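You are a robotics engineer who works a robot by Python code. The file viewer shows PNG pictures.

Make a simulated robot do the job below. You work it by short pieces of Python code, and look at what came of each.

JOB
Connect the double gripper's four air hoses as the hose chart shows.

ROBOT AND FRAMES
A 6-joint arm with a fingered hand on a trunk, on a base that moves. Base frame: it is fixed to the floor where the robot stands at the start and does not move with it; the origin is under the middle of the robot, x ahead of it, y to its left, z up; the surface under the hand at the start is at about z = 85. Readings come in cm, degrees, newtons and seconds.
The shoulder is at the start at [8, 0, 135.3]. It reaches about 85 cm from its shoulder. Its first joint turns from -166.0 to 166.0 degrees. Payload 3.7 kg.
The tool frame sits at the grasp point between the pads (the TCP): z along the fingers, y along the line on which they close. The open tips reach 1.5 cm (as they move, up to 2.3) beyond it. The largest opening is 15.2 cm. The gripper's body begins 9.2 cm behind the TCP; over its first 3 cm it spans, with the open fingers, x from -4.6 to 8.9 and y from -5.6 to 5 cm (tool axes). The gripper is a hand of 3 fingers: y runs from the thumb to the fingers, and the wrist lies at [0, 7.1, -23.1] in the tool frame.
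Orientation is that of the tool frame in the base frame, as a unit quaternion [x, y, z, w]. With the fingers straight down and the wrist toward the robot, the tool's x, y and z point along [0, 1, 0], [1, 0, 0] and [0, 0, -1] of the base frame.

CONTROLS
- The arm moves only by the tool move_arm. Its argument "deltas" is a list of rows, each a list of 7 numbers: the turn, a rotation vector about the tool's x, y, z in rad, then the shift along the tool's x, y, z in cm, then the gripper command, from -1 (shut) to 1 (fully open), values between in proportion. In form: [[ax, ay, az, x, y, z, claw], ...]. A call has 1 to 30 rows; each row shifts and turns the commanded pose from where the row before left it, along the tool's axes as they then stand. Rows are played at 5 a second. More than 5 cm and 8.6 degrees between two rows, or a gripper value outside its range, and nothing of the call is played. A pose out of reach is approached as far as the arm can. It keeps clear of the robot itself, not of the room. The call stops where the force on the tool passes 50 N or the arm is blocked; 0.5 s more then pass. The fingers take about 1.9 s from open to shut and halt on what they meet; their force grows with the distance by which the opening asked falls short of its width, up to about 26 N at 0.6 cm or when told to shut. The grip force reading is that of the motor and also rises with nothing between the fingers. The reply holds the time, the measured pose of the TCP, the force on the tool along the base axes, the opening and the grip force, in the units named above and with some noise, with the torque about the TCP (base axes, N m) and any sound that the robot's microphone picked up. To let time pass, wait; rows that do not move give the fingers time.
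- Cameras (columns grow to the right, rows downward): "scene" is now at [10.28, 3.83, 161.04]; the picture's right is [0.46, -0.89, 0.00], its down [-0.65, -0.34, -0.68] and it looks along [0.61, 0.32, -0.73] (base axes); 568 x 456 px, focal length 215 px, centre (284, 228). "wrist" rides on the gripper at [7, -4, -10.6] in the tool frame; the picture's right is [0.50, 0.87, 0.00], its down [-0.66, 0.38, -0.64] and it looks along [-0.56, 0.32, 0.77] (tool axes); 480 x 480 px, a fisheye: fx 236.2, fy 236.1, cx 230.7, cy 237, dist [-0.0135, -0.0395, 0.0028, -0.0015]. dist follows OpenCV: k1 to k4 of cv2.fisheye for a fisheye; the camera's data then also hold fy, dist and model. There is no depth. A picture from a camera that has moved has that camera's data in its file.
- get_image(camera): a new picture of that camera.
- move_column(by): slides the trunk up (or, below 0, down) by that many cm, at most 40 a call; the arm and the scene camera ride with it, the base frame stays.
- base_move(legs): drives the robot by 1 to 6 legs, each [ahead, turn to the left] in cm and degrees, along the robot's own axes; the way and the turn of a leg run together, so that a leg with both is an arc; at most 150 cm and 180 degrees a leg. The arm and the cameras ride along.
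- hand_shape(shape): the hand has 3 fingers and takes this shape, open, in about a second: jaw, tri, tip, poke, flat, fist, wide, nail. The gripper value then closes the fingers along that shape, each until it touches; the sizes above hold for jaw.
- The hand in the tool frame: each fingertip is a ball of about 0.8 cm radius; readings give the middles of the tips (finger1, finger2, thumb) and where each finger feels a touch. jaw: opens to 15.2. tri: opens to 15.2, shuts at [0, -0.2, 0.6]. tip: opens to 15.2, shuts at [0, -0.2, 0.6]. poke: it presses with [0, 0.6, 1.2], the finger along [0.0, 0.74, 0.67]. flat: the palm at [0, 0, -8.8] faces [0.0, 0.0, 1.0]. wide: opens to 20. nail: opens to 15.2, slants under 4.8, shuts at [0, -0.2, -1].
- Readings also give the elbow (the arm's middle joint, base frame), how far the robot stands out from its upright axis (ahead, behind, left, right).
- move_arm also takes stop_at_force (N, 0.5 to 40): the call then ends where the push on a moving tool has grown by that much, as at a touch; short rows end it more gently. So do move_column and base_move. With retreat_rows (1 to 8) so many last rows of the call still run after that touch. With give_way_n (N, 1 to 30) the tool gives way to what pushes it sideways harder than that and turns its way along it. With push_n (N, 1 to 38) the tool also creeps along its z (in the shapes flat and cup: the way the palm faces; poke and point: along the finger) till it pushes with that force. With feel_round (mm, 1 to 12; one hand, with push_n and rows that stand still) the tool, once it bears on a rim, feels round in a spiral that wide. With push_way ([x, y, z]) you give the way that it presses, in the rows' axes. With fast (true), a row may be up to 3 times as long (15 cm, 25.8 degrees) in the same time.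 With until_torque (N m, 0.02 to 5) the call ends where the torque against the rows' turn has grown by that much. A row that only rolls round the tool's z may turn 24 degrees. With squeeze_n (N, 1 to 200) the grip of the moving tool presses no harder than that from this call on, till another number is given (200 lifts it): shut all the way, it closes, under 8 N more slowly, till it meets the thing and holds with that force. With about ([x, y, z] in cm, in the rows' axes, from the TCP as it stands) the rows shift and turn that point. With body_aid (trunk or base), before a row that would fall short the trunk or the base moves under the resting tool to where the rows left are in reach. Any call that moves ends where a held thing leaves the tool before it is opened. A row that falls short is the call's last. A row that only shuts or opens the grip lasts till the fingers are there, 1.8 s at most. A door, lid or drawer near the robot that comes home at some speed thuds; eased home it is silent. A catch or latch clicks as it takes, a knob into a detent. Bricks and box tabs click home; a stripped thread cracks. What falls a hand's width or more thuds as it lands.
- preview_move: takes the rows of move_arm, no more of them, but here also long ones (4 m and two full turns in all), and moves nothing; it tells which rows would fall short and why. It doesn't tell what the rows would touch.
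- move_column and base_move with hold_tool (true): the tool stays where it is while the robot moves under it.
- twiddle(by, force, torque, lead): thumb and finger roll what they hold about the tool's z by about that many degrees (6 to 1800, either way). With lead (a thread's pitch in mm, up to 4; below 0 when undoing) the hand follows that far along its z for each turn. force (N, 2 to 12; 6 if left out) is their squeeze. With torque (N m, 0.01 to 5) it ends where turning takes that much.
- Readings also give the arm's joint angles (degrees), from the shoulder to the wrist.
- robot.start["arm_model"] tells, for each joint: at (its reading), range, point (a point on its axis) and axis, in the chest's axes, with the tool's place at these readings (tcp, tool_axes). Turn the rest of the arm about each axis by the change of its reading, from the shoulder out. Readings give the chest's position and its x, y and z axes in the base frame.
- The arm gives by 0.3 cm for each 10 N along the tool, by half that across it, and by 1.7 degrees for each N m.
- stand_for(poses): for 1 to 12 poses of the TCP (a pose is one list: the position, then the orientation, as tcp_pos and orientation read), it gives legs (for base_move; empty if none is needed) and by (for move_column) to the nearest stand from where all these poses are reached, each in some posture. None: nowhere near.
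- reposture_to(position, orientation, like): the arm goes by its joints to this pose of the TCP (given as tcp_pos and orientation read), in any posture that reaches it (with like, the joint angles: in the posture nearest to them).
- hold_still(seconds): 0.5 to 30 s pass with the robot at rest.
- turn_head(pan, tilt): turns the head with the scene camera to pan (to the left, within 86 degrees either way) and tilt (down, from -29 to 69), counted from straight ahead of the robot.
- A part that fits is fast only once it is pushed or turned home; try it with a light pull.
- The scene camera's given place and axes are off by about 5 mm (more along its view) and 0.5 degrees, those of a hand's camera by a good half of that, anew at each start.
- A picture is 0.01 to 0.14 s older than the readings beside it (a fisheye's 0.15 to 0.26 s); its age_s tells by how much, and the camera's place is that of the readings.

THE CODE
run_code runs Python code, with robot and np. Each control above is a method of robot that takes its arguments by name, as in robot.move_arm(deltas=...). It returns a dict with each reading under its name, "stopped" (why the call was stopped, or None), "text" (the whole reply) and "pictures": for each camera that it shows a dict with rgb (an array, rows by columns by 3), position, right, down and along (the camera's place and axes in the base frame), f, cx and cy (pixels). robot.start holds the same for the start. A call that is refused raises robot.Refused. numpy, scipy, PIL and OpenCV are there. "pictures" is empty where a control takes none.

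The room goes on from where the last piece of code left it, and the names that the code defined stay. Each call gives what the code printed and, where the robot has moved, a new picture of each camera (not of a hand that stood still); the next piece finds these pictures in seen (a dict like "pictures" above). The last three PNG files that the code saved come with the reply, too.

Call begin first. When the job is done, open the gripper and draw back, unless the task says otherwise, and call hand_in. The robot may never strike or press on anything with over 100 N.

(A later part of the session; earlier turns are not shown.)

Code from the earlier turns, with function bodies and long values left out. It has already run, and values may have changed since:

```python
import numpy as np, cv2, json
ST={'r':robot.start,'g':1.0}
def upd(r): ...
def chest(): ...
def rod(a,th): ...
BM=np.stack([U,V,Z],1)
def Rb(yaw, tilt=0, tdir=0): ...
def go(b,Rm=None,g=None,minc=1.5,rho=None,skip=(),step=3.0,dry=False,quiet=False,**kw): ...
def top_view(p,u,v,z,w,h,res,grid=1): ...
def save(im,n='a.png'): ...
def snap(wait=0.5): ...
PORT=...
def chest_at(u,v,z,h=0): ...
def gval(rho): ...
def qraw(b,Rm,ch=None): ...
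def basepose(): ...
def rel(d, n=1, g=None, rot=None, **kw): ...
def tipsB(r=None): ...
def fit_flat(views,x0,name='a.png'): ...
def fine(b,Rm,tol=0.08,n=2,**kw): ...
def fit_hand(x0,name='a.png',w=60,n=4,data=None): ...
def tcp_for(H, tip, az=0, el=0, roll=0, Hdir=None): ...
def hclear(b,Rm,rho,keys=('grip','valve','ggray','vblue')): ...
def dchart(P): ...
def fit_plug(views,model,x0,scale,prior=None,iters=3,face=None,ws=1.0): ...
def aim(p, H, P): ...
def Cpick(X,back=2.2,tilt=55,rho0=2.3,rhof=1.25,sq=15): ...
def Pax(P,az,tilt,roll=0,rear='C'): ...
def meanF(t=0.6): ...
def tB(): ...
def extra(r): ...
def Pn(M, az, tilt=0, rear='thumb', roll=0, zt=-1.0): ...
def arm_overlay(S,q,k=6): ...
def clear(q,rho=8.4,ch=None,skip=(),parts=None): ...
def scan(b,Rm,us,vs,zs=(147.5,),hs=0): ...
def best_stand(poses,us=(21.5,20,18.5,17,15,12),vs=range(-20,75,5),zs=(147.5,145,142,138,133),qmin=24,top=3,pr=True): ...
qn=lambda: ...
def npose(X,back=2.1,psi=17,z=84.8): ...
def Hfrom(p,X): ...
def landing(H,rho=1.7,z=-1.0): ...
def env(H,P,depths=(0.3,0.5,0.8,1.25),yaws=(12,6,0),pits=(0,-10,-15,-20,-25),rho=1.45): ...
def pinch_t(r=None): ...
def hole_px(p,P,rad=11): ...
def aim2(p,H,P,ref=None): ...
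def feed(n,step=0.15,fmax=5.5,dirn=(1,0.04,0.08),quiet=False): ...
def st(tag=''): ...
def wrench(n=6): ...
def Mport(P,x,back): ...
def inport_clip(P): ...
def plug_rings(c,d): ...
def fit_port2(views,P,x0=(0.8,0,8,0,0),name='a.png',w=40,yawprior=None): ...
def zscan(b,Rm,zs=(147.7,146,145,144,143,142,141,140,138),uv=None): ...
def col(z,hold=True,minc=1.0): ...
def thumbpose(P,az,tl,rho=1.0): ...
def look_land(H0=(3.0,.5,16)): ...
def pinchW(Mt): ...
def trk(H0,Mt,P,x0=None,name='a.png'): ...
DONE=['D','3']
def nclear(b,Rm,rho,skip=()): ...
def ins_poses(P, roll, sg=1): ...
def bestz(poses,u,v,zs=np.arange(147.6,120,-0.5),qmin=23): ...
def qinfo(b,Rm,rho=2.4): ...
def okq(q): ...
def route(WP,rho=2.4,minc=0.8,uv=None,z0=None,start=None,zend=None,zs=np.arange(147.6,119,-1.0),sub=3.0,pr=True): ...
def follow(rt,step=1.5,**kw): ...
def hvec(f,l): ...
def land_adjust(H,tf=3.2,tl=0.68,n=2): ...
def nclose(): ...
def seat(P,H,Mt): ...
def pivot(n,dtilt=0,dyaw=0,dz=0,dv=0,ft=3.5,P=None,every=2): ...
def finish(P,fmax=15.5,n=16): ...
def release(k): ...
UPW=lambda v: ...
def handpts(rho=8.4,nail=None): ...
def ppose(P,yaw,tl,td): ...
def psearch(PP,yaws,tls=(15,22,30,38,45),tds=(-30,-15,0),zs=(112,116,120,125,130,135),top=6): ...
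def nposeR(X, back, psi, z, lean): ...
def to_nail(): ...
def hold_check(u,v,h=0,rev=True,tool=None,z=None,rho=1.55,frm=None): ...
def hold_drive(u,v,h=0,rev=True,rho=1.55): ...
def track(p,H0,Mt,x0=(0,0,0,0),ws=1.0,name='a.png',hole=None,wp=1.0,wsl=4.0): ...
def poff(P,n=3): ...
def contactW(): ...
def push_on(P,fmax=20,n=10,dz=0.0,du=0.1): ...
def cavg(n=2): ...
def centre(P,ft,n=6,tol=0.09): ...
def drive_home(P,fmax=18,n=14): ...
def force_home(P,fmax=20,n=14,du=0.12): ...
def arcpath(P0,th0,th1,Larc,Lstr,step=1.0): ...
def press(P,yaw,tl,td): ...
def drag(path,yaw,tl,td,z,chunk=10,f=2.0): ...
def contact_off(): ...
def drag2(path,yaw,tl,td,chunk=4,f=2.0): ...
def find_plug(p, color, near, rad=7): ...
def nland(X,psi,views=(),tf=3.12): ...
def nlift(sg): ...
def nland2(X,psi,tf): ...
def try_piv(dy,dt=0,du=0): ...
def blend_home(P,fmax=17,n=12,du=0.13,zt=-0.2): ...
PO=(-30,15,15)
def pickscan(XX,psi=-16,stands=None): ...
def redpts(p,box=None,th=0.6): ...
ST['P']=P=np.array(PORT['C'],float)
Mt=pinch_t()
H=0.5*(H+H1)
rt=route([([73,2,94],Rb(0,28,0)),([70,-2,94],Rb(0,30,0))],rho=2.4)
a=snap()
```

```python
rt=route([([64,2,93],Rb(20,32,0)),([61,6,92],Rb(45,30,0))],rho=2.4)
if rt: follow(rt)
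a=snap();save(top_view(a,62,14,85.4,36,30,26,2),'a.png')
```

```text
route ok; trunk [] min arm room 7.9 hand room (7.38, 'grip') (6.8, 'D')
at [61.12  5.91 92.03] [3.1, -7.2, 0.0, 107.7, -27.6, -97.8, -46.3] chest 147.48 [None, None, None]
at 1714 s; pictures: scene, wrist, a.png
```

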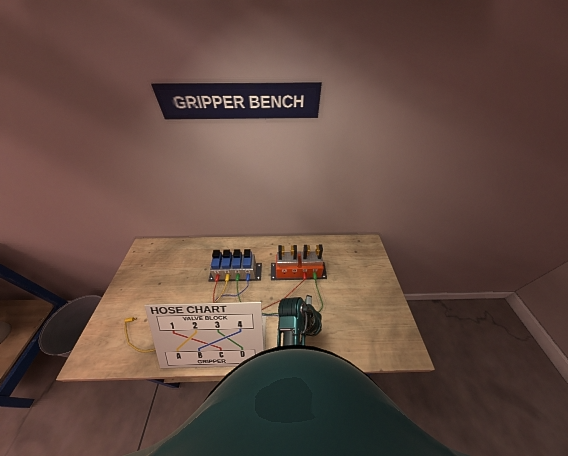

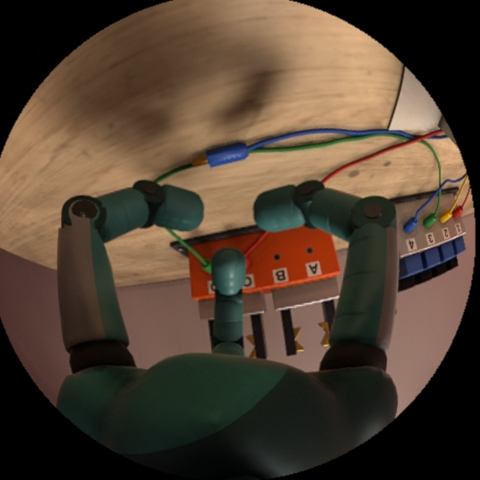

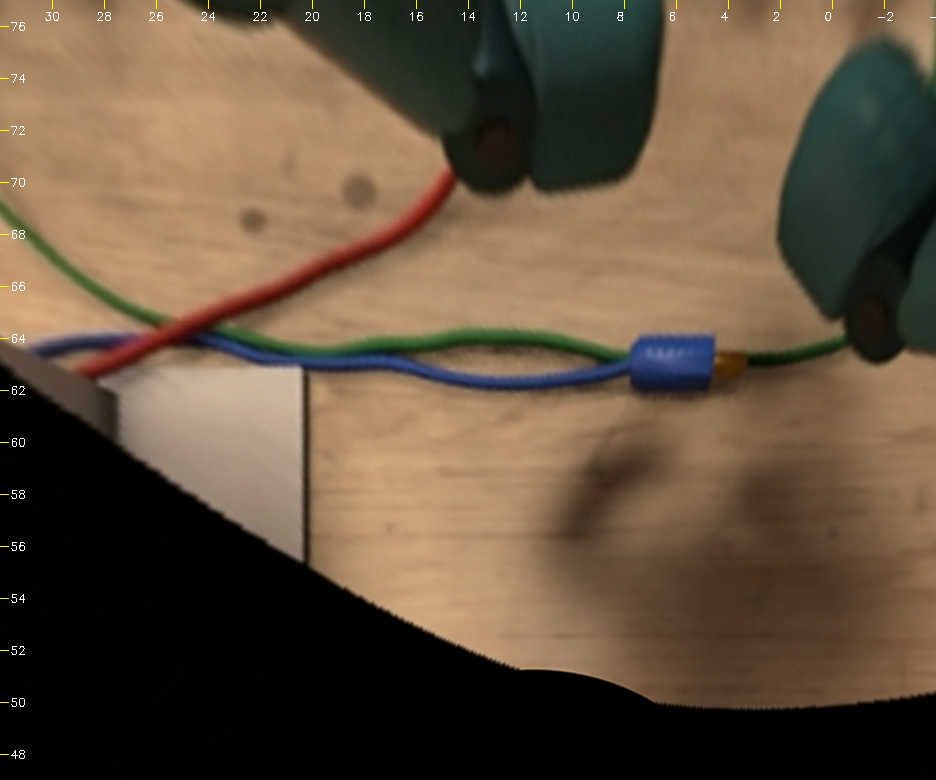

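```python
X=fit_flat([a],[62.6,4.7,-90])
pickscan(X,-16,[basepose()[:2],(16,13),(12,13),(16,5),(12,5)])
psearch([([63.2,12.2,86.05],0),([68,8,86.05],0),([59,11,86.05],0)],yaws=(-60,-30,0,30),tls=(10,15,22,30),tds=(-15,0,15),zs=(140,144,147.5))
```

```text
shoulder u,v, az [ 62.65   4.75 -90.7 ]
[ 62.6   4.8 -90.7] hand (5.97, 'foot', 26)
   20.4 13.3 [(7.6, 147.6, 64, -103), (7.6, 146.6, 67, -105), (7.6, 145.6, 70, -107), (7.6, 144.6, 73, -109), (7.6, 143.6, 75, -111), (7.6, 142.6, 78, -113)]
   16 13 [(7.6, 147.6, 49, -97), (7.6, 146.6, 53, -99), (7.6, 145.6, 57, -101), (7.6, 144.6, 60, -104), (7.6, 143.6, 63, -106), (7.6, 142.6, 66, -108), (7.6, 141.6, 68, -110), (7.6, 140.6, 71, -112), (7.6, 139.6, 73, -113)]
   12 13 [(7.6, 146.6, 30, -90), (7.6, 145.6, 37, -94), (7.6, 144.6, 42, -97), (7.6, 143.6, 47, -99), (7.6, 142.6, 51, -102), (7.6, 141.6, 54, -104), (7.6, 140.6, 57, -106), (7.6, 139.6, 60, -108), (7.6, 138.6, 63, -110), (7.6, 137.6, 65, -112)]
   16 5 [(7.6, 147.6, 55, -93), (7.6, 146.6, 59, -95), (7.6, 145.6, 62, -97), (7.6, 144.6, 65, -99), (7.6, 143.6, 68, -101), (7.6, 142.6, 71, -103), (7.6, 141.6, 73, -105), (7.6, 140.6, 76, -106), (7.6, 139.6, 78, -108), (7.6, 138.6, 80, -110), (7.6, 137.6, 82, -111), (7.6, 136.6, 84, -113)]
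   12 5 [(7.6, 147.6, 35, -85), (7.6, 146.6, 41, -89), (7.6, 145.6, 46, -91), (7.6, 144.6, 50, -94), (7.6, 143.6, 54, -96), (7.6, 142.6, 57, -98), (7.6, 141.6, 60, -100), (7.6, 140.6, 63, -102), (7.6, 139.6, 65, -104), (7.6, 138.6, 68, -106), (7.6, 137.6, 70, -108), (7.6, 136.6, 72, -109), (7.6, 135.6, 74, -111), (7.6, 134.6, 76, -112)]
((2.6, 'table', 'fing'), (-60, 10, 0, 147.5), [[10, 9, 79, 32, -105, 49], [15, 20, 63, 30, -103, 43], [14, 2, 87, 31, -109, 47]])
((2.4, 'table', 'fing'), (-60, 10, -15, 147.5), [[8, 9, 80, 30, -105, 51], [13, 20, 64, 28, -103, 45], [12, 2, 88, 29, -108, 49]])
((2.4, 'table', 'fing'), (-60, 10, 15, 147.5), [[12, 10, 77, 34, -106, 47], [16, 21, 60, 32, -104, 41], [16, 3, 86, 33, -110, 45]])
((2.3, 'chart', 'cam'), (-60, 15, 0, 144), [[11, 5, 92, 33, -109, 51], [15, 15, 78, 32, -108, 45], [15, -1, 99, 33, -112, 48]])
((2.3, 'chart', 'cam'), (-60, 15, 0, 147.5), [[11, 5, 83, 32, -102, 46], [15, 16, 69, 31, -101, 40], [15, -1, 91, 31, -105, 43]])
((2.1, 'table', 'fing'), (-60, 15, -15, 144), [[8, 5, 93, 30, -108, 54], [13, 14, 80, 29, -107, 47], [12, -2, 100, 30, -111, 51]])
at 1714 s; pictures: a.png
```

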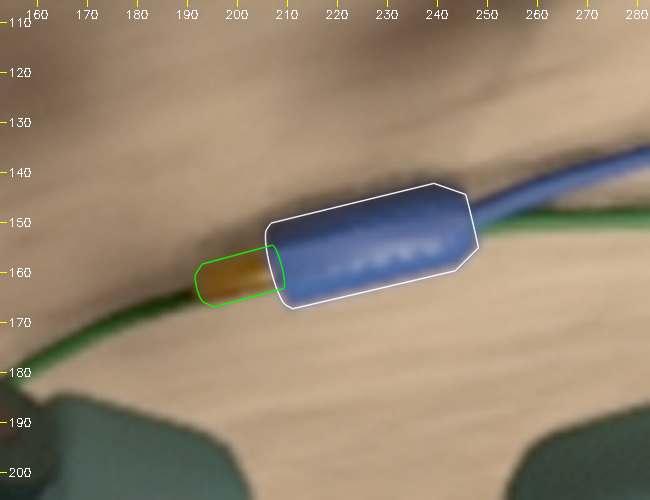

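```python
rt=route([([62,2,92],Rb(-20,22,0)),([62,0.5,91],Rb(-60,12,0))],rho=2.4);follow(rt)
upd(robot.hand_shape(shape='poke'));rel([0,0,0],5);print(np.round(ST['r']['fingertips'],2))
PO=(-70,10,0)
def sweep(pts,PO,fz=1.5):
    S=pts[0]
    go(*ppose([*S,87.6],*PO),minc=0.3,step=1.0);fine(*ppose([*S,86.7],*PO))
    for k in range(2):
        rel([0,0,-0.9],9,stop_at_force=fz);F=st('down')
        if tipsB()[2][2]<86.25: break
    print(tipsB()[2]);rel([0,0,0.06],1)
    for E in pts[1:]:
        t=tipsB()[2];d=np.array([E[0]-t[0],E[1]-t[1],0]);rel(d,int(np.ceil(np.linalg.norm(d)/0.35)),stop_at_force=3);st('pushed');print(tipsB()[2])
sweep([(61.8,0.8),(65,1.5),(67.5,4.5),(67.8,8)],PO)
rel([-0.5,0,0.5],3);rel([-4,-1,4.5],6);a=snap()
save(top_view(a,65,6,85.4,24,20,40,1),'a.png')
```

```text
no route
[([61.0, 6.0, 92.0], np.float64(7.7), [139.6, 147.6]), ([61.0, 5.0, 92.0], np.float64(8.6), [142.6, 147.6]), ([61.0, 5.0, 92.0], np.float64(7.9), [145.6, 147.6]), ([62.0, 4.0, 92.0], np.float64(7.2), [147.48, 147.6]), ([62.0, 3.0, 92.0], np.float64(-99.0), None), ([62.0, 3.0, 92.0], np.float64(-99.0), None), ([62.0, 2.0, 92.0], np.float64(-99.0), None), ([62.0, 2.0, 92.0], np.float64(-99.0), None), ([62.0, 1.0, 92.0], np.float64(-99.0), None), ([62.0, 1.0, 91.0], np.float64(-99.0), None), ([62.0, 0.0, 91.0], np.float64(-99.0), None)]
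Traceback (most recent call last):
  File "code238", line 1, in <module>
    rt=route([([62,2,92],Rb(-20,22,0)),([62,0.5,91],Rb(-60,12,0))],rho=2.4);follow(rt)
                                                                            ~~~~~~^^^^
  File "code137", line 34, in follow
    W,zs,path=rt;k=0
    ^^^^^^^^^
TypeError: cannot unpack non-iterable NoneType object
at 1714 s; pictures: none, as the robot has not moved
```

```python
rt=route([([63,3,92],Rb(10,32,0)),([63,1,92],Rb(-35,30,0)),([62,0.5,91],Rb(-70,16,0))],rho=2.4)
PO=(-70,10,0)
def sweep(pts,PO,fz=1.5):
    S=pts[0]
    go(*ppose([*S,87.6],*PO),minc=0.3,step=1.0);fine(*ppose([*S,86.7],*PO))
    for k in range(2):
        rel([0,0,-0.9],9,stop_at_force=fz);F=st('down')
        if tipsB()[2][2]<86.25: break
    print(tipsB()[2]);rel([0,0,0.06],1)
    for E in pts[1:]:
        t=tipsB()[2];d=np.array([E[0]-t[0],E[1]-t[1],0]);rel(d,int(np.ceil(np.linalg.norm(d)/0.35)),stop_at_force=3);st('pushed');print(tipsB()[2])
if rt:
    follow(rt)
    upd(robot.hand_shape(shape='poke'));rel([0,0,0],5);print(np.round(ST['r']['fingertips'],2))
    sweep([(61.8,0.8),(65,1.5),(67.5,4.5),(67.8,8)],PO)
    rel([-0.5,0,0.5],3);rel([-4,-1,4.5],6);a=snap()
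    save(top_view(a,65,6,85.4,24,20,40,1),'a.png')
```

```text
no route
[([61.0, 6.0, 92.0], np.float64(7.7), [139.6, 147.6]), ([62.0, 5.0, 92.0], np.float64(9.0), [141.6, 147.6]), ([62.0, 4.0, 92.0], np.float64(8.4), [143.6, 147.6]), ([63.0, 3.0, 92.0], np.float64(8.0), [144.6, 147.6]), ([63.0, 2.0, 92.0], np.float64(7.5), [146.6, 147.6]), ([63.0, 2.0, 92.0], np.float64(7.4), [147.48, 147.6]), ([63.0, 2.0, 92.0], np.float64(7.6), [147.48, 147.6]), ([63.0, 1.0, 92.0], np.float64(8.2), [147.48, 147.6]), ([63.0, 1.0, 92.0], np.float64(-99.0), None), ([62.0, 1.0, 92.0], np.float64(-99.0), None), ([62.0, 1.0, 91.0], np.float64(-99.0), None), ([62.0, 0.0, 91.0], np.float64(-99.0), None)]
at 1714 s; pictures: none, as the robot has not moved
```

```python
r=upd(robot.base_move(legs=[[-4.5,0]],hold_tool=True));print(r['stopped'],np.round(basepose(),1),r['joint angles'])
rt=route([([63,3,92],Rb(10,32,0)),([63,1,91.5],Rb(-35,28,0)),([62,0.5,90],Rb(-70,16,0))],rho=2.4)
if rt:
    follow(rt)
    upd(robot.hand_shape(shape='poke'));rel([0,0,0],5);print(np.round(ST['r']['fingertips'],2))
    sweep([(61.8,0.8),(65,1.5),(67.5,4.5),(67.8,8)],PO)
    rel([-0.5,0,0.5],3);rel([-4,-1,3.5],6);a=snap()
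    save(top_view(a,65,6,85.4,24,20,40,1),'a.png')
```

```text
None [15.9 13.4 -1.4] [2.6, 0.3, 0.0, 99.6, -27.6, -97.7, -45.6]
route ok; trunk [] min arm room 7.3 hand room (10.81, 'foot') (9, None)
at [61.93  0.53 90.01] [28.4, 16.2, 0.0, 75.4, 33.8, -109.0, 41.0] chest 147.48 [None, None, None]
[[ 1.66  1.   -3.28]
 [-1.69  1.03 -3.4 ]
 [-0.02  0.02  0.59]]
clear ('table', (1.8, 'tip', 11)) q [  26.   20.    0.   66.   31. -107.   43.]
at [61.75  0.74 88.14] F [ 0.64 -0.81  0.4 ] open 0.0
down F [0.1 0.2 0.1] tcp [61.73  0.74 86.72] g 0.0 [None, None, None] [-0.02  0.02  0.59] []
[61.82  0.72 86.14]
pushed F [-0.1 -0.4  1.1] tcp [64.8   1.58 86.74] g 0.3 [None, None, None] [-0.02  0.02  0.59] []
[64.88  1.55 86.16]
pushed F [-0.2 -0.2  1. ] tcp [67.69  4.71 86.76] g 0.1 [None, None, None] [0.04 0.16 0.6 ] []
[67.88  4.58 86.18]
pushed F [ 0.2  0.  -0.1] tcp [67.42  8.13 86.6 ] g 0.0 [None, None, None] [-0.02 -0.04  0.52] []
[67.48  8.16 86.08]
at 1746 s; pictures: scene, wrist, a.png
```

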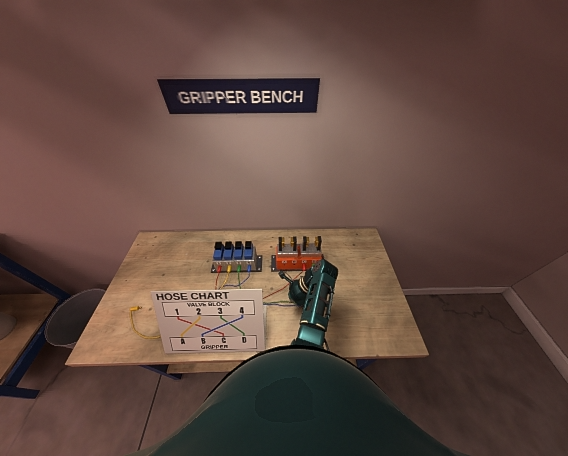

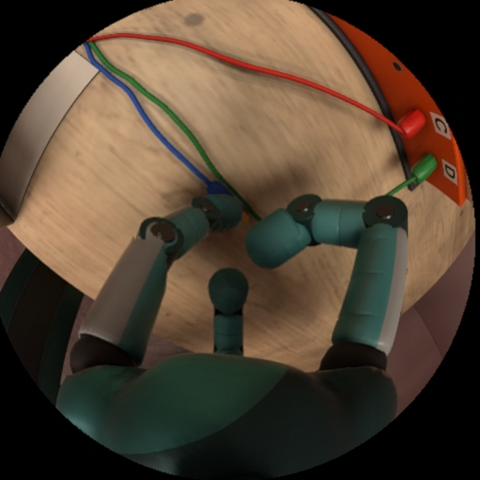

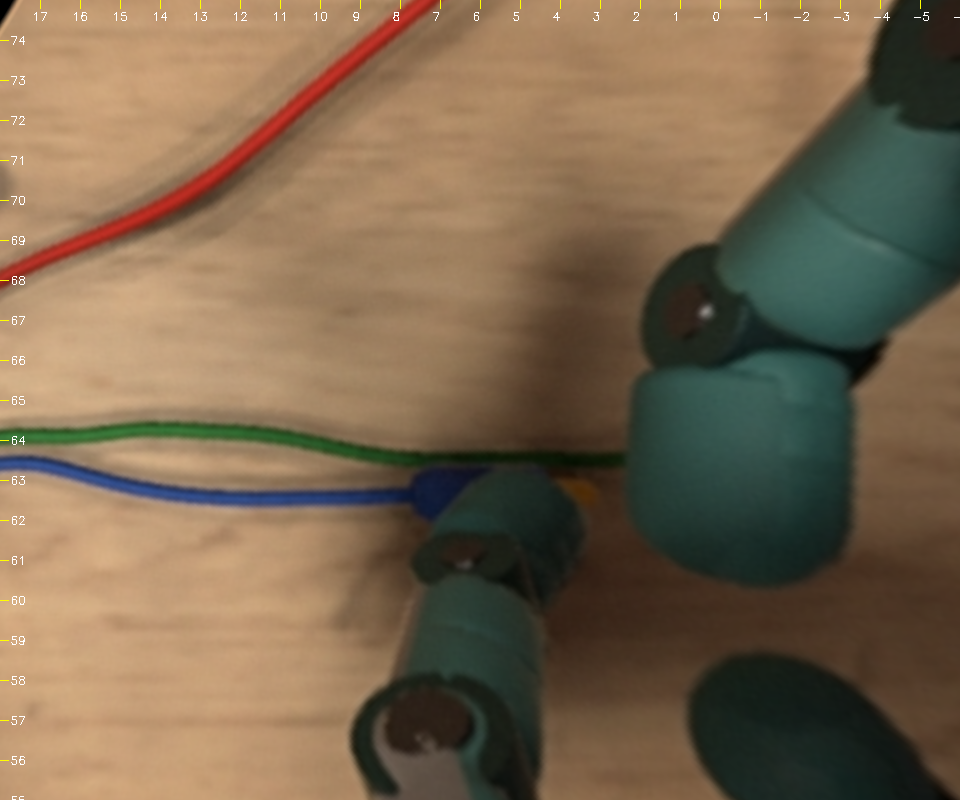

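```python
sweep([(63.45,12.3),(61.5,11.0),(58.5,10.0)],PO)
rel([0.5,0,0.5],3);rel([0,-6,3.8],8);a=snap()
save(top_view(a,61,8,85.4,24,20,40,1),'a.png')
```

```text
clear ('table', (1.8, 'tip', 11)) q [  10.   15.    0.   73.   36. -100.   58.]
at [63.37 12.34 88.15] F [ 0.8  0.1 -1.1] open 0.0
down F [0.1 0.2 1. ] tcp [63.3  12.42 86.68] g 0.1 [None, None, [-0.4, 0.2, 1.5]] [-0.05  0.04  0.61] []
[63.37 12.36 86.07]
pushed F [0.3 0.2 0.4] tcp [61.45 11.21 86.62] g 0.0 [None, None, None] [-0.05  0.04  0.61] []
[61.52 11.16 86.01]
pushed F [ 0.4 -0.3  0.4] tcp [58.23 10.02 86.62] g 0.1 [None, None, None] [0.02 0.01 0.62] []
[58.36 10.02 86.01]
at 1761 s; pictures: scene, wrist, a.png
```

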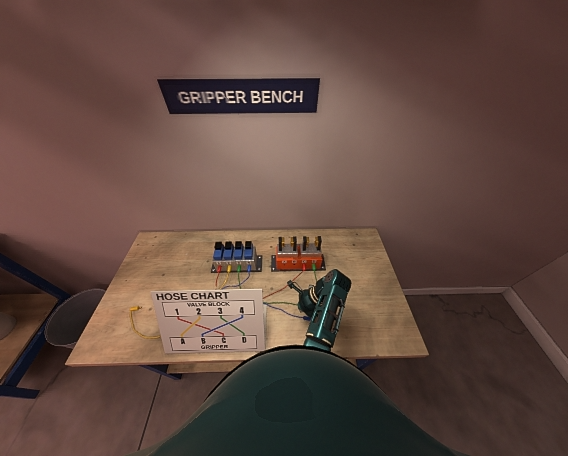

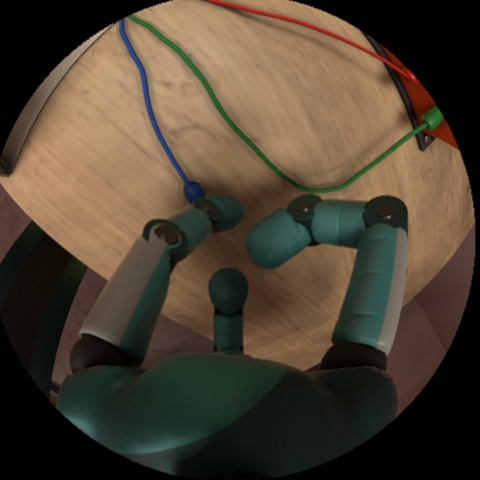

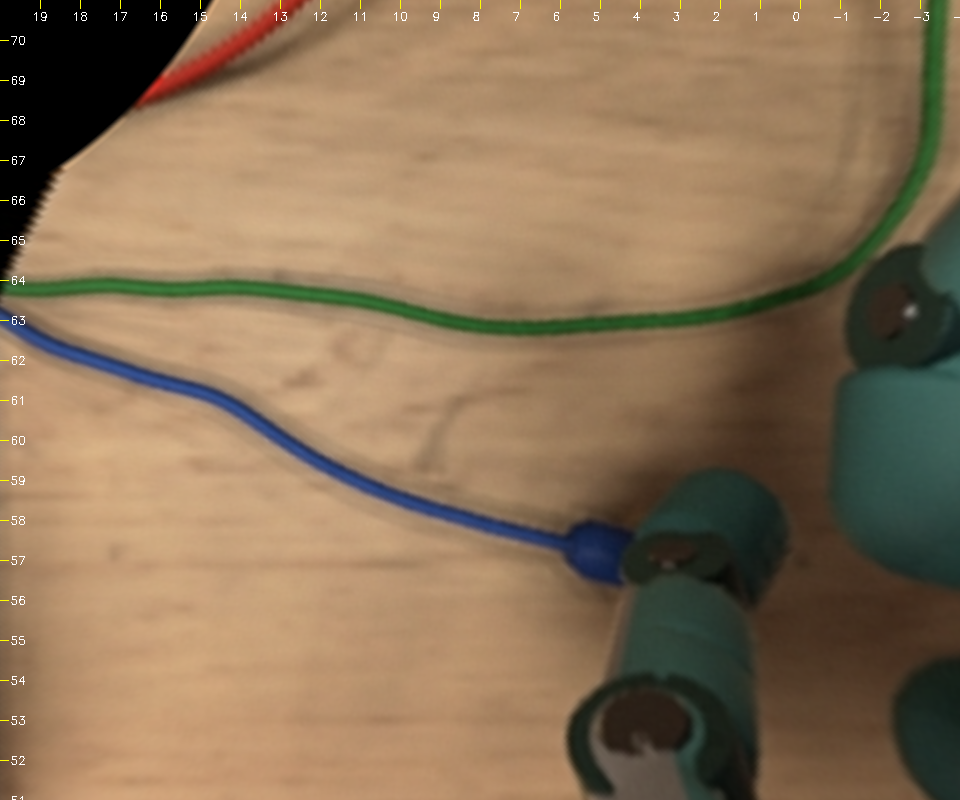

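```python
rel([0,-2,1.0],3)
to_nail();print(ST['r']['shape'],ST['r']['joint angles'])
a=snap();X=find_plug(a,'blue',[57,4],5);print(X)
save(top_view(a,58,5,85.7,14,12,60,1),'b.png')
pickscan([56.8,2.9,-100])
```

```text
nail [24.7, 12.7, 0.0, 83.5, 33.8, -115.3, 50.0]
[ 57.87   3.89 -74.46]
[  56.8    2.9 -100. ] hand (7.39, 'foot', 26)
   16.0 13.3 [(7.6, 147.6, 68, -101), (7.6, 146.6, 70, -103), (7.6, 145.6, 73, -105), (7.6, 144.6, 76, -107), (7.6, 143.6, 79, -108), (7.6, 142.6, 81, -110), (7.6, 141.6, 83, -112)]
at 1767 s; pictures: scene, wrist, b.png
```

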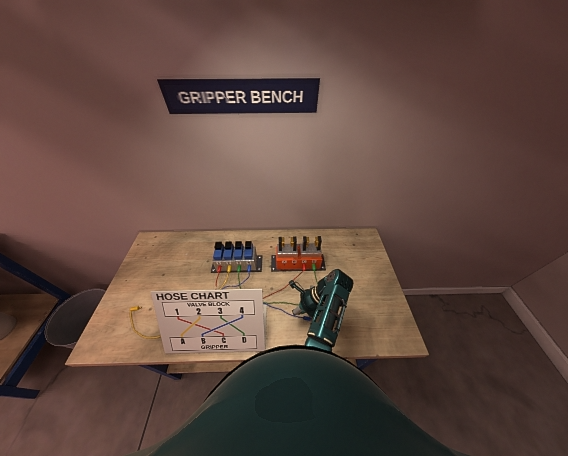

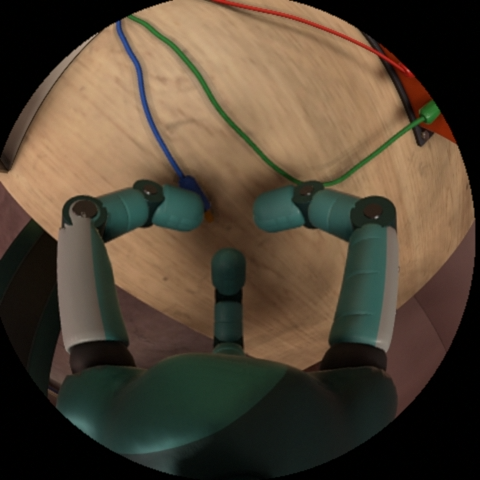

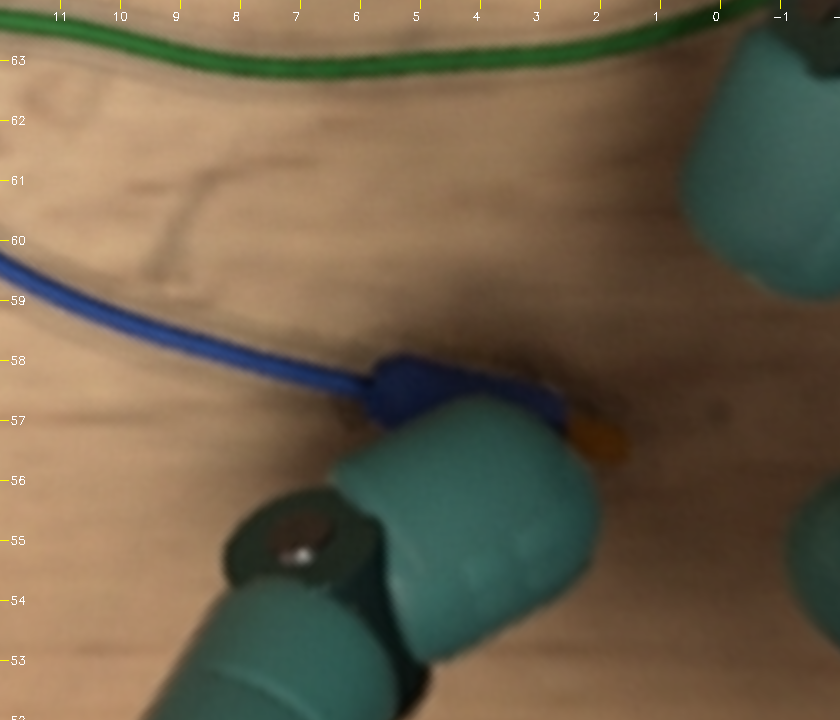

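```python
X=np.array([56.75,2.8,-103.])
T,Rm=npose(X,2.35,-16)
rt=route([(T+[0,0,4.5],Rb(-80,5,0)),(T+[0,0,2.0],Rm)],rho=2.4);follow(rt,step=1.0)
a1=snap();X=fit_flat([a1],X,name='b.png')
H=nland2(X,-16,3.06)
```

```text
route ok; trunk [] min arm room 7.7 hand room (8.44, 'foot') (9, None)
at [56.91  5.89 86.76] [22.0, 11.7, 0.0, 75.3, 36.4, -103.8, 67.3] chest 147.43 [None, None, None]
shoulder u,v, az [  56.71    2.86 -102.43]
clear ('table', (1.6, 'tip', 8)) q [  21.   12.    0.   74.   36. -103.   67.]
at [57.29  5.93 86.45] F [ 0.54 -0.77 -0.5 ] open 3.13
 F [-0.  -0.1  0.8] tcp [56.94  6.01 84.89] g 0.0 [None, None, [0.0, -2.4, -0.3]] [ 0.02 -2.37 -0.95] []
[  3.14  -0.4    0.84 -16.     0.  ] [[2.71, 1.18], [1.9, 1.67], [4.76, 0.97]]
 F [-0.  -0.3  0.9] tcp [57.21  5.9  84.85] g 0.1 [None, None, [-0.0, -2.4, -0.2]] [-0.02 -2.44 -0.95] []
[  3.09  -0.67   0.84 -15.8    0.  ] [[2.74, 1.46], [1.94, 1.39], [4.79, 0.68]]
at 1778 s; pictures: scene, wrist, b.png, a.png
```

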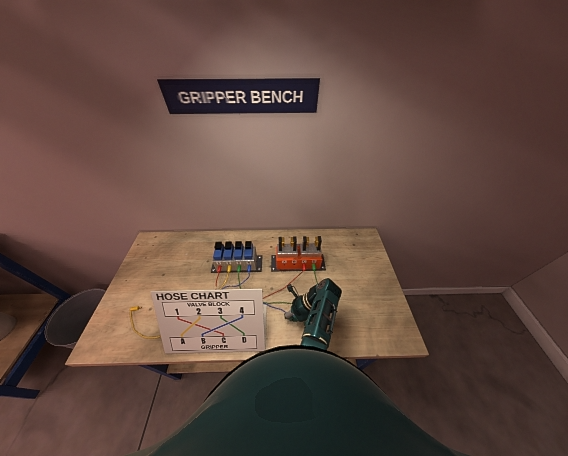

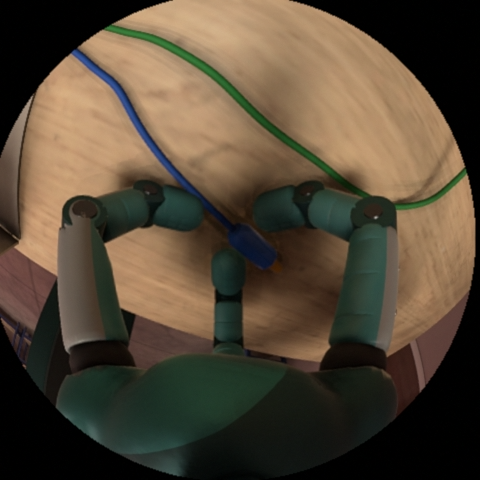

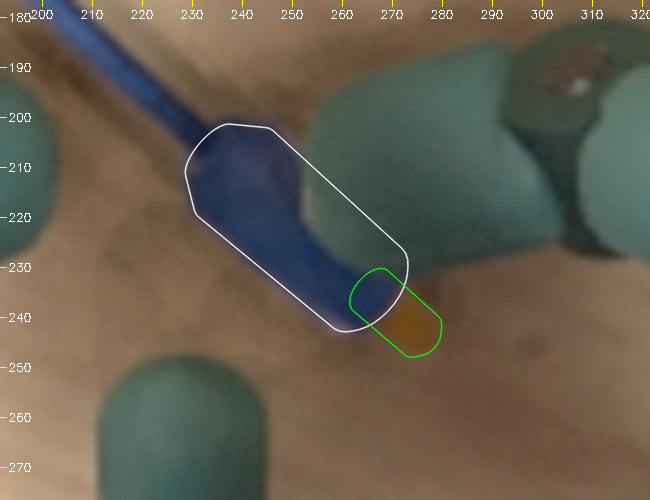

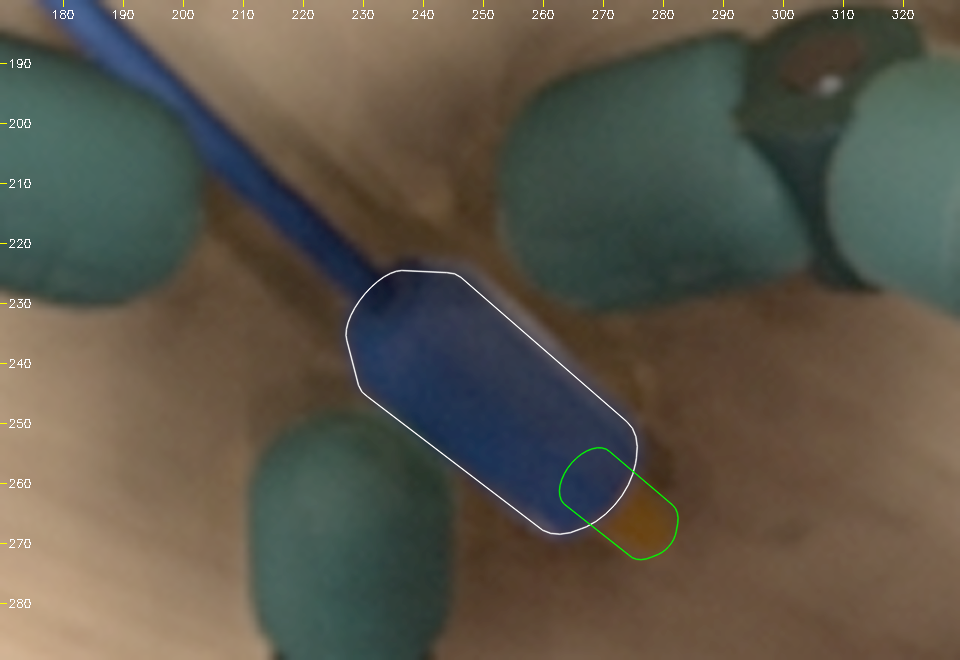

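```python
rel([0,0,0],5,g=gval(1.92),squeeze_n=4,push_n=1.5);st('stage1');H=look_land((3.1,-.65,-16))
if H[0]<3.22:
    rel([0,0,0],5,g=gval(1.48),squeeze_n=4,push_n=1.5);st('stage2');st();H=look_land((3.15,-.65,-16))
    rel([0,0,2.0],4);st('lift')
    H=fit_hand([3.2,-0.6,.84,-15,0]);Mt=pinch_t();print(Mt)
```

```text
stage1 F [-0.1 -0.1  0.5] tcp [57.21  5.91 84.87] g 0.0 [[1.6, 1.0, -0.2], [-1.8, 1.0, -0.1], None] [ 0.02 -1.9  -1.05] []
[  3.07  -0.77   0.84 -18.75   0.  ] [[2.83, 1.42], [1.88, 1.38], [4.77, 0.82]]
stage2 F [ 0.2 -0.3  1. ] tcp [57.21  5.9  84.82] g 3.8 [[0.9, 0.8, -0.9], [-0.8, 1.0, -1.0], None] [-0.06 -1.32 -1.11] []
 F [ 0.2 -0.4  0.4] tcp [57.21  5.9  84.81] g 3.8 [[0.9, 0.8, -1.0], [-0.8, 1.0, -1.0], None] [-0.06 -1.32 -1.11] []
[  3.16  -0.82   0.84 -16.13   0.  ] [[2.86, 1.57], [2.04, 1.28], [4.9, 0.59]]
lift F [0.5 0.  0. ] tcp [57.21  6.06 86.65] g 4.1 [[0.8, 0.8, -1.0], [-0.8, 1.0, -1.0], None] [-0.06 -1.32 -1.11] []
shoulder f,l,u, yaw, pitch [  3.04  -0.74   0.91 -18.85  -4.23] | contacts behind shoulder [2.59 1.89] off axis [ 0.    0.03 -0.1 ] tip [ 4.22 -1.14  0.82] thumb None
[-0.01  0.93 -0.97]
at 1786 s; pictures: scene, wrist, a.png
```

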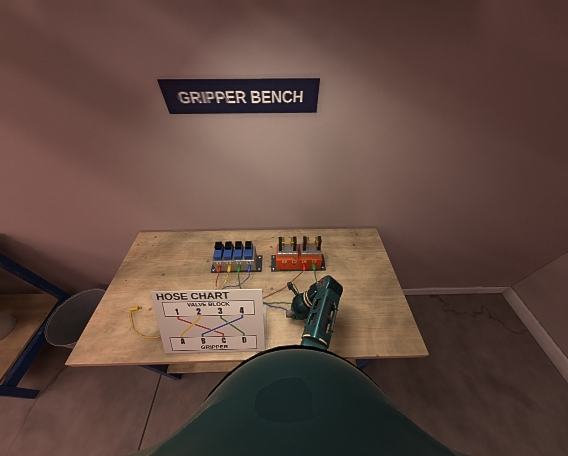

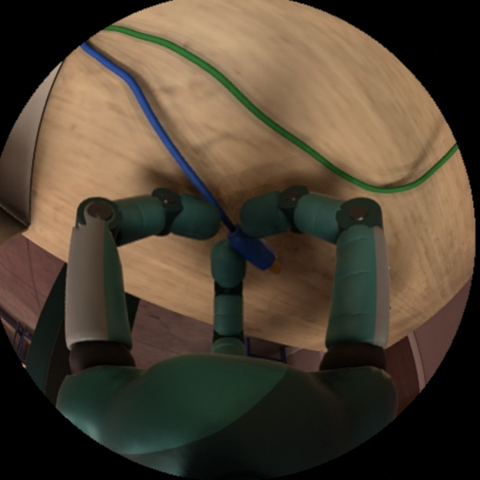

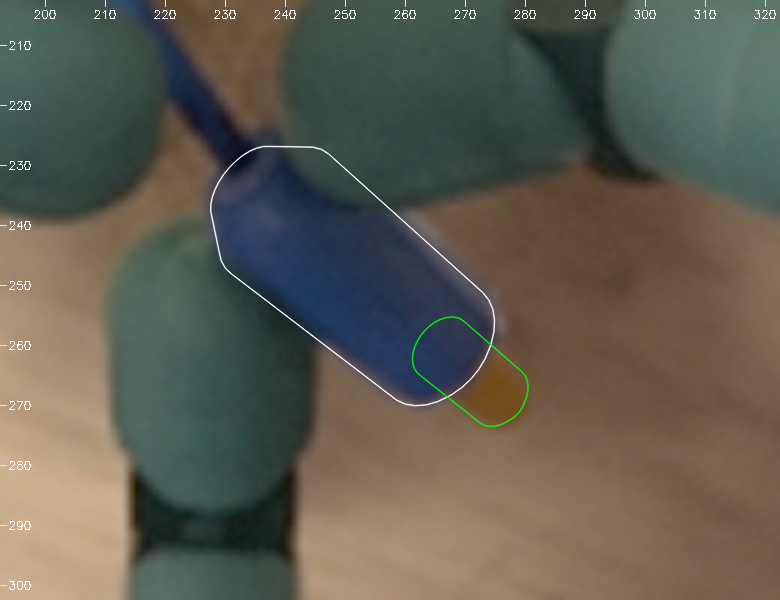

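```python
rt=route([([58,5.5,88.5],Rb(-80,8,0)),([63,4,91],Rb(-50,22,0)),([67,4,93],Rb(-15,28,0)),([70,5,93.5],Rb(3,27,0))],rho=1.55)
if rt:
    follow(rt);st()
    r=upd(robot.base_move(legs=[[4.4,0]],hold_tool=True));print(r['stopped'],np.round(basepose(),1),r['joint angles'],chest()[0])
    ST['roll']=-12;ST['P']=P=np.array(PORT['B'],float);print(P)
    H=fit_hand(H);Mt=pinch_t();print(Mt)
    u,v,h=basepose();bz=bestz(ins_poses(P,-12,-1),u,v,qmin=28);print(bz)
```

```text
route ok; trunk [] min arm room 5.7 hand room (7.36, 'grip') (6.57, 'C')
at [70.07  4.8  93.56] [9.3, 22.5, 0.0, 75.5, -4.6, -110.3, -14.2] chest 147.43 [array([ 0.78,  0.69, -1.02]), array([-0.86,  0.88, -0.98]), None]
 F [ 0.2 -0.1 -0.3] tcp [70.08  4.79 93.57] g 0.1 [[0.7, 0.7, -1.0], [-0.8, 1.0, -1.0], None] [-0.05 -1.48 -1.04] []
None [20.3 13.2 -1.4] [10.4, 14.6, 0.0, 87.6, -5.0, -114.4, -15.7] [ 13.56  20.06 147.5 ]
[79.35  8.28 90.05]
shoulder f,l,u, yaw, pitch [  2.97  -0.35   1.22 -11.32   4.28] | contacts behind shoulder [2.43 1.98] off axis [-0.01 -0.06 -0.07] tip [ 4.19 -0.6   1.31] thumb None
[ 0.01  0.81 -0.93]
(147.6, 4.6, [30, 56, 52])
at 1795 s; pictures: scene, wrist, a.png
```

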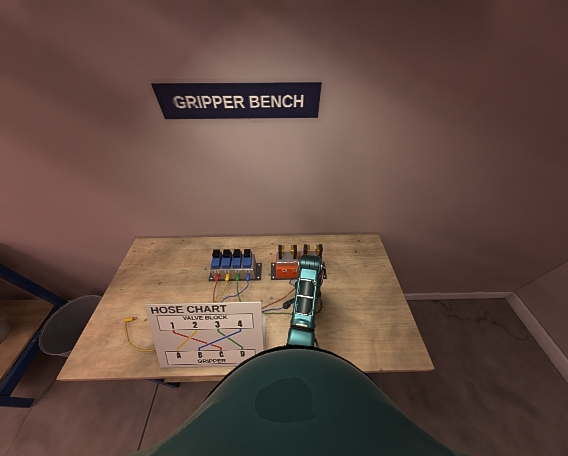

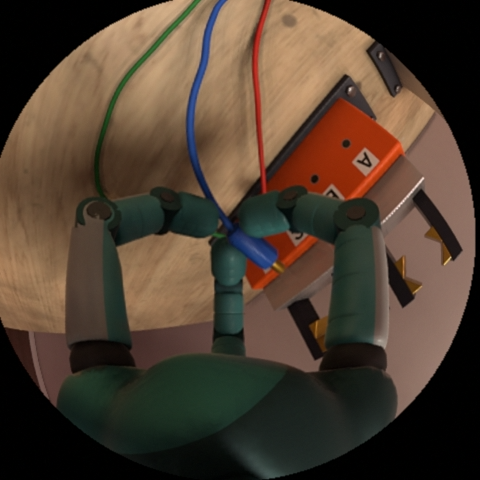

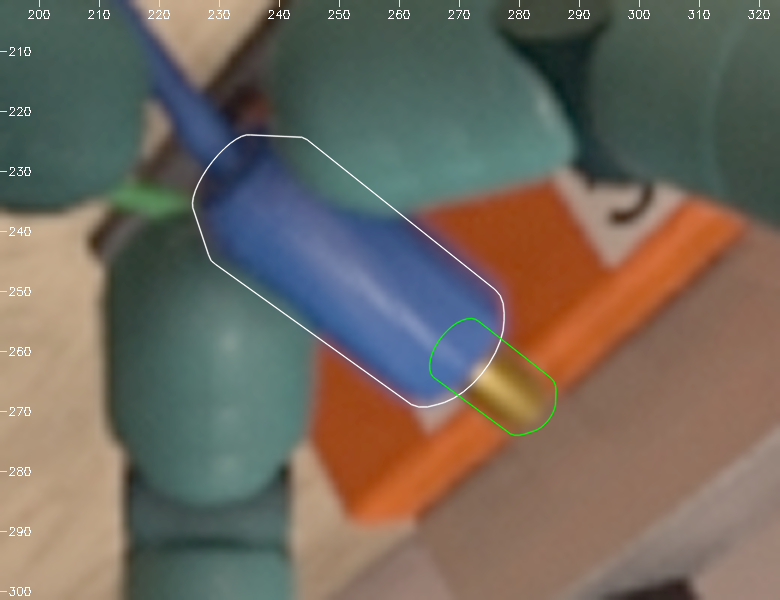

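```python
Hs=[]
for k in range(3): Hs.append(track(snap(),np.array([3.0,-0.5,1.05,-14,1.]),Mt,name=None))
H=np.mean(Hs,0);print(H)
b,Rm=tcp_for(H,P+[-1.8,0,0],roll=-12,Hdir=(-8,-14));print(b,hclear(b,Rm,1.55),nclear(b,Rm,1.55))
b2,Rm2=tcp_for(H,P+[0.3,0,0],roll=-12,Hdir=(-8,-14));print(b2,hclear(b2,Rm2,1.55),nclear(b2,Rm2,1.55))
rt=route([([72.8,b[1]+0.5,92],BM@rod(np.array([1.,0,0]),np.radians(-8))@BM.T@Rb(5,20,0)),(b+[0,0,0.8],Rm),(b,Rm)],rho=1.55)
if rt:
    follow(rt,stop_at_force=4);st()
    a=snap();H1=track(a,H,Mt,hole=P)
```

```text
dyaw, dpitch, slide, rise [ 3.34  2.15 -0.01  0.09] H [  3.02  -0.37   1.22 -10.66   3.15]
dyaw, dpitch, slide, rise [ 3.54  1.91 -0.01  0.09] H [  3.02  -0.36   1.21 -10.46   2.91]
dyaw, dpitch, slide, rise [ 3.83  1.87 -0.01  0.03] H [  3.02  -0.35   1.15 -10.17   2.87]
[  3.02  -0.36   1.19 -10.43   2.98]
[73.7   7.88 87.83] (2.09, 'grip', 16) (0.22, 'C', 13)
[75.8   7.88 87.83] (-0.01, 'grip', 16) (-0.29, 'C', 13)
route ok; trunk [(0, 147.6)] min arm room 5.2 hand room (2.09, 'grip') (0.22, 'C')
column 147.47 clear 6.4 None [70.09  4.9  93.63] [10.4, 14.6, 0.0, 87.6, -5.0, -114.4, -15.7]
at [73.69  7.85 87.71] [-1.1, 34.1, 0.0, 41.8, -14.4, -102.0, -4.9] chest 147.47 [array([ 0.73,  0.55, -0.93]), array([-0.7 ,  0.87, -0.97]), None]
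 F [-0.2 -0.2  0. ] tcp [73.66  7.85 87.7 ] g 0.1 [[0.6, 0.6, -1.1], [-0.7, 0.9, -1.0], None] [ 0.05 -1.42 -1.  ] []
dyaw, dpitch, slide, rise [ 1.55  1.75 -0.01 -0.07] H [ 3.02 -0.3   1.2  -8.88  4.72]
at 1804 s; pictures: scene, wrist, a.png
```

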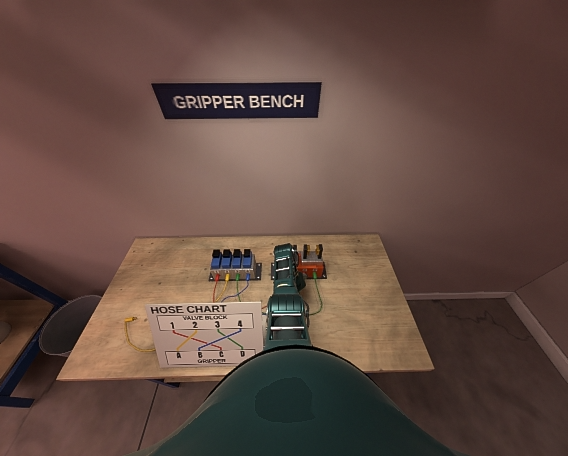

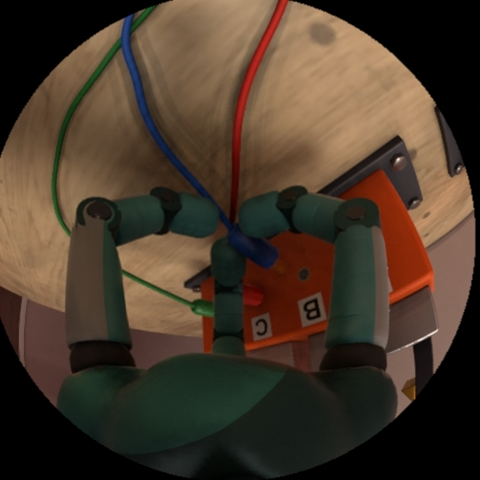

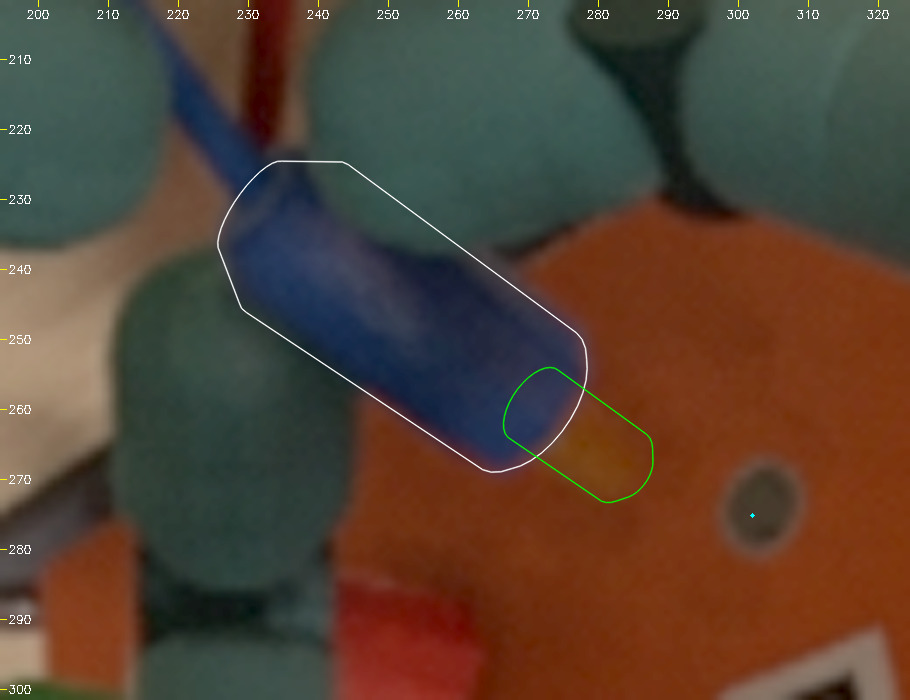

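```python
H=0.5*(H+H1)
u,v,h=basepose();ch=chest_at(u,v,147.5,h)
for roll in (-12,-17,-22):
  for hy in (-8,-2,3):
    for hp in (-11,-15):
        b2,Rm2=tcp_for(H,P+[0.35,0,0],roll=roll,Hdir=(hy,hp));q=qraw(b2,Rm2,ch)
        print(roll,hy,hp,np.round(b2,1),hclear(b2,Rm2,1.55),nclear(b2,Rm2,1.55),None if q is None else (int(q[3]),clear(q,1.55,ch,parts=('fore','upper','wrist','flange','palm','cam'))[0]))
```

```text
-12 -8 -11 [75.7  7.8 88. ] (-0.22, 'grip', 16) (-0.29, 'C', 13) None
-12 -8 -15 [75.9  7.8 87.8] (-0.02, 'grip', 16) (-0.36, 'C', 13) (24, (3.6, 'ggray', 'palm'))
-12 -2 -11 [75.8  8.2 87.9] (0.27, 'grip', 16) (-0.1, 'C', 13) None
-12 -2 -15 [75.9  8.2 87.7] (0.45, 'grip', 16) (-0.16, 'C', 13) (22, (3.5, 'ggray', 'palm'))
-12 3 -11 [75.8  8.6 87.9] (0.13, 'grip', 6) (0.08, 'C', 13) None
-12 3 -15 [76.   8.5 87.6] (0.32, 'grip', 6) (0.02, 'C', 13) (20, (3.4, 'ggray', 'palm'))
-17 -8 -11 [75.7  7.7 88.1] (-0.22, 'grip', 16) (-0.16, 'C', 13) None
-17 -8 -15 [75.9  7.6 87.8] (-0.02, 'grip', 16) (-0.26, 'C', 13) None
-17 -2 -11 [75.8  8.1 88. ] (0.27, 'grip', 16) (0.01, 'C', 13) None
-17 -2 -15 [75.9  8.  87.7] (0.45, 'grip', 16) (-0.08, 'C', 13) None
-17 3 -11 [75.8  8.4 87.9] (0.13, 'grip', 6) (0.17, 'C', 13) None
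-17 3 -15 [76.   8.3 87.6] (0.32, 'grip', 6) (0.08, 'C', 13) None
-22 -8 -11 [75.7  7.5 88.1] (-0.15, 'grip', 16) (0.03, 'C', 13) None
-22 -8 -15 [75.9  7.4 87.9] (-0.0, 'grip', 16) (-0.09, 'C', 13) None
-22 -2 -11 [75.8  7.9 88. ] (0.3, 'grip', 16) (0.16, 'C', 13) None
-22 -2 -15 [75.9  7.8 87.7] (0.46, 'grip', 16) (0.05, 'C', 13) None
-22 3 -11 [75.8  8.2 87.9] (0.13, 'grip', 6) (0.3, 'C', 13) None
-22 3 -15 [76.   8.1 87.6] (0.32, 'grip', 6) (0.19, 'C', 13) None
at 1804 s; pictures: none, as the robot has not moved
```

```python
ST['roll']=-13
b,Rm=tcp_for(H,P+[-1.6,0,0],roll=-13,Hdir=(-2,-16));print(b,hclear(b,Rm,1.55),nclear(b,Rm,1.55))
b2,Rm2=tcp_for(H,P+[0.35,0,0],roll=-13,Hdir=(-2,-16));zscan(b2,Rm2,zs=(147.5,147,146.5,146))
rt=route([(b,Rm)],rho=1.55,zend=146.6)
follow(rt,stop_at_force=4);st()
a=snap();H1=track(a,H,Mt,hole=P);H=0.5*(H+H1)
for k in range(3):
    off=aim2(a,H1,P)
    if k and np.hypot(off[1],off[2])<0.1: break
    rel(off-[0.7,0,0],4);a=snap();H1=track(a,H,Mt,hole=P)
st()
```

```text
[74.    8.14 87.62] (2.45, 'grip', 16) (0.37, 'C', 13)
[(147.5, 26, -92, 4.3), (147, 31, -95, 4.3), (146.5, 34, -97, 4.3), (146, 37, -99, 4.3)]
route ok; trunk [(0, 146.6)] min arm room 4.2 hand room (2.15, 'grip') (0.22, 'C')
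column 146.7 clear 4.7 None [73.59  7.73 87.87] [-1.1, 33.3, 0.0, 44.8, -14.5, -104.3, -5.6]
at [74.02  8.21 87.66] [-2.2, 32.6, 0.0, 45.4, -12.9, -102.8, 1.6] chest 146.72 [array([ 0.72,  0.73, -1.08]), array([-0.67,  0.91, -1.09]), None]
 F [-0.4  0.1  0.1] tcp [74.01  8.18 87.66] g 0.1 [[0.7, 0.6, -1.0], [-0.7, 0.8, -1.1], None] [ 0.04 -1.51 -0.85] []
dyaw, dpitch, slide, rise [ 0.44  1.4   0.   -0.04] H [ 3.02 -0.31  1.21 -9.22  5.25]
tip [77.74  8.36 90.07] dir [-2.4 21.5] hole [79.35  8.41 90.02] (array([301.04, 271.73]), np.int64(84)) offset [ 1.61  0.04 -0.04]
dyaw, dpitch, slide, rise [-0.86 -0.82  0.02 -0.01] H [  3.04  -0.36   1.16 -10.29   3.73]
tip [78.68  8.31 90.  ] dir [-3.77 20.39] hole [79.35  8.37 90.04] (array([291.68, 270.87]), np.int64(84)) offset [0.67 0.06 0.04]
 F [-0.5  0.7  0.2] tcp [74.87  8.15 87.6 ] g 0.0 [[0.7, 0.7, -1.0], [-0.7, 0.9, -1.0], None] [-0.05 -1.48 -1.  ] []
at 1809 s; pictures: scene, wrist, a.png
```

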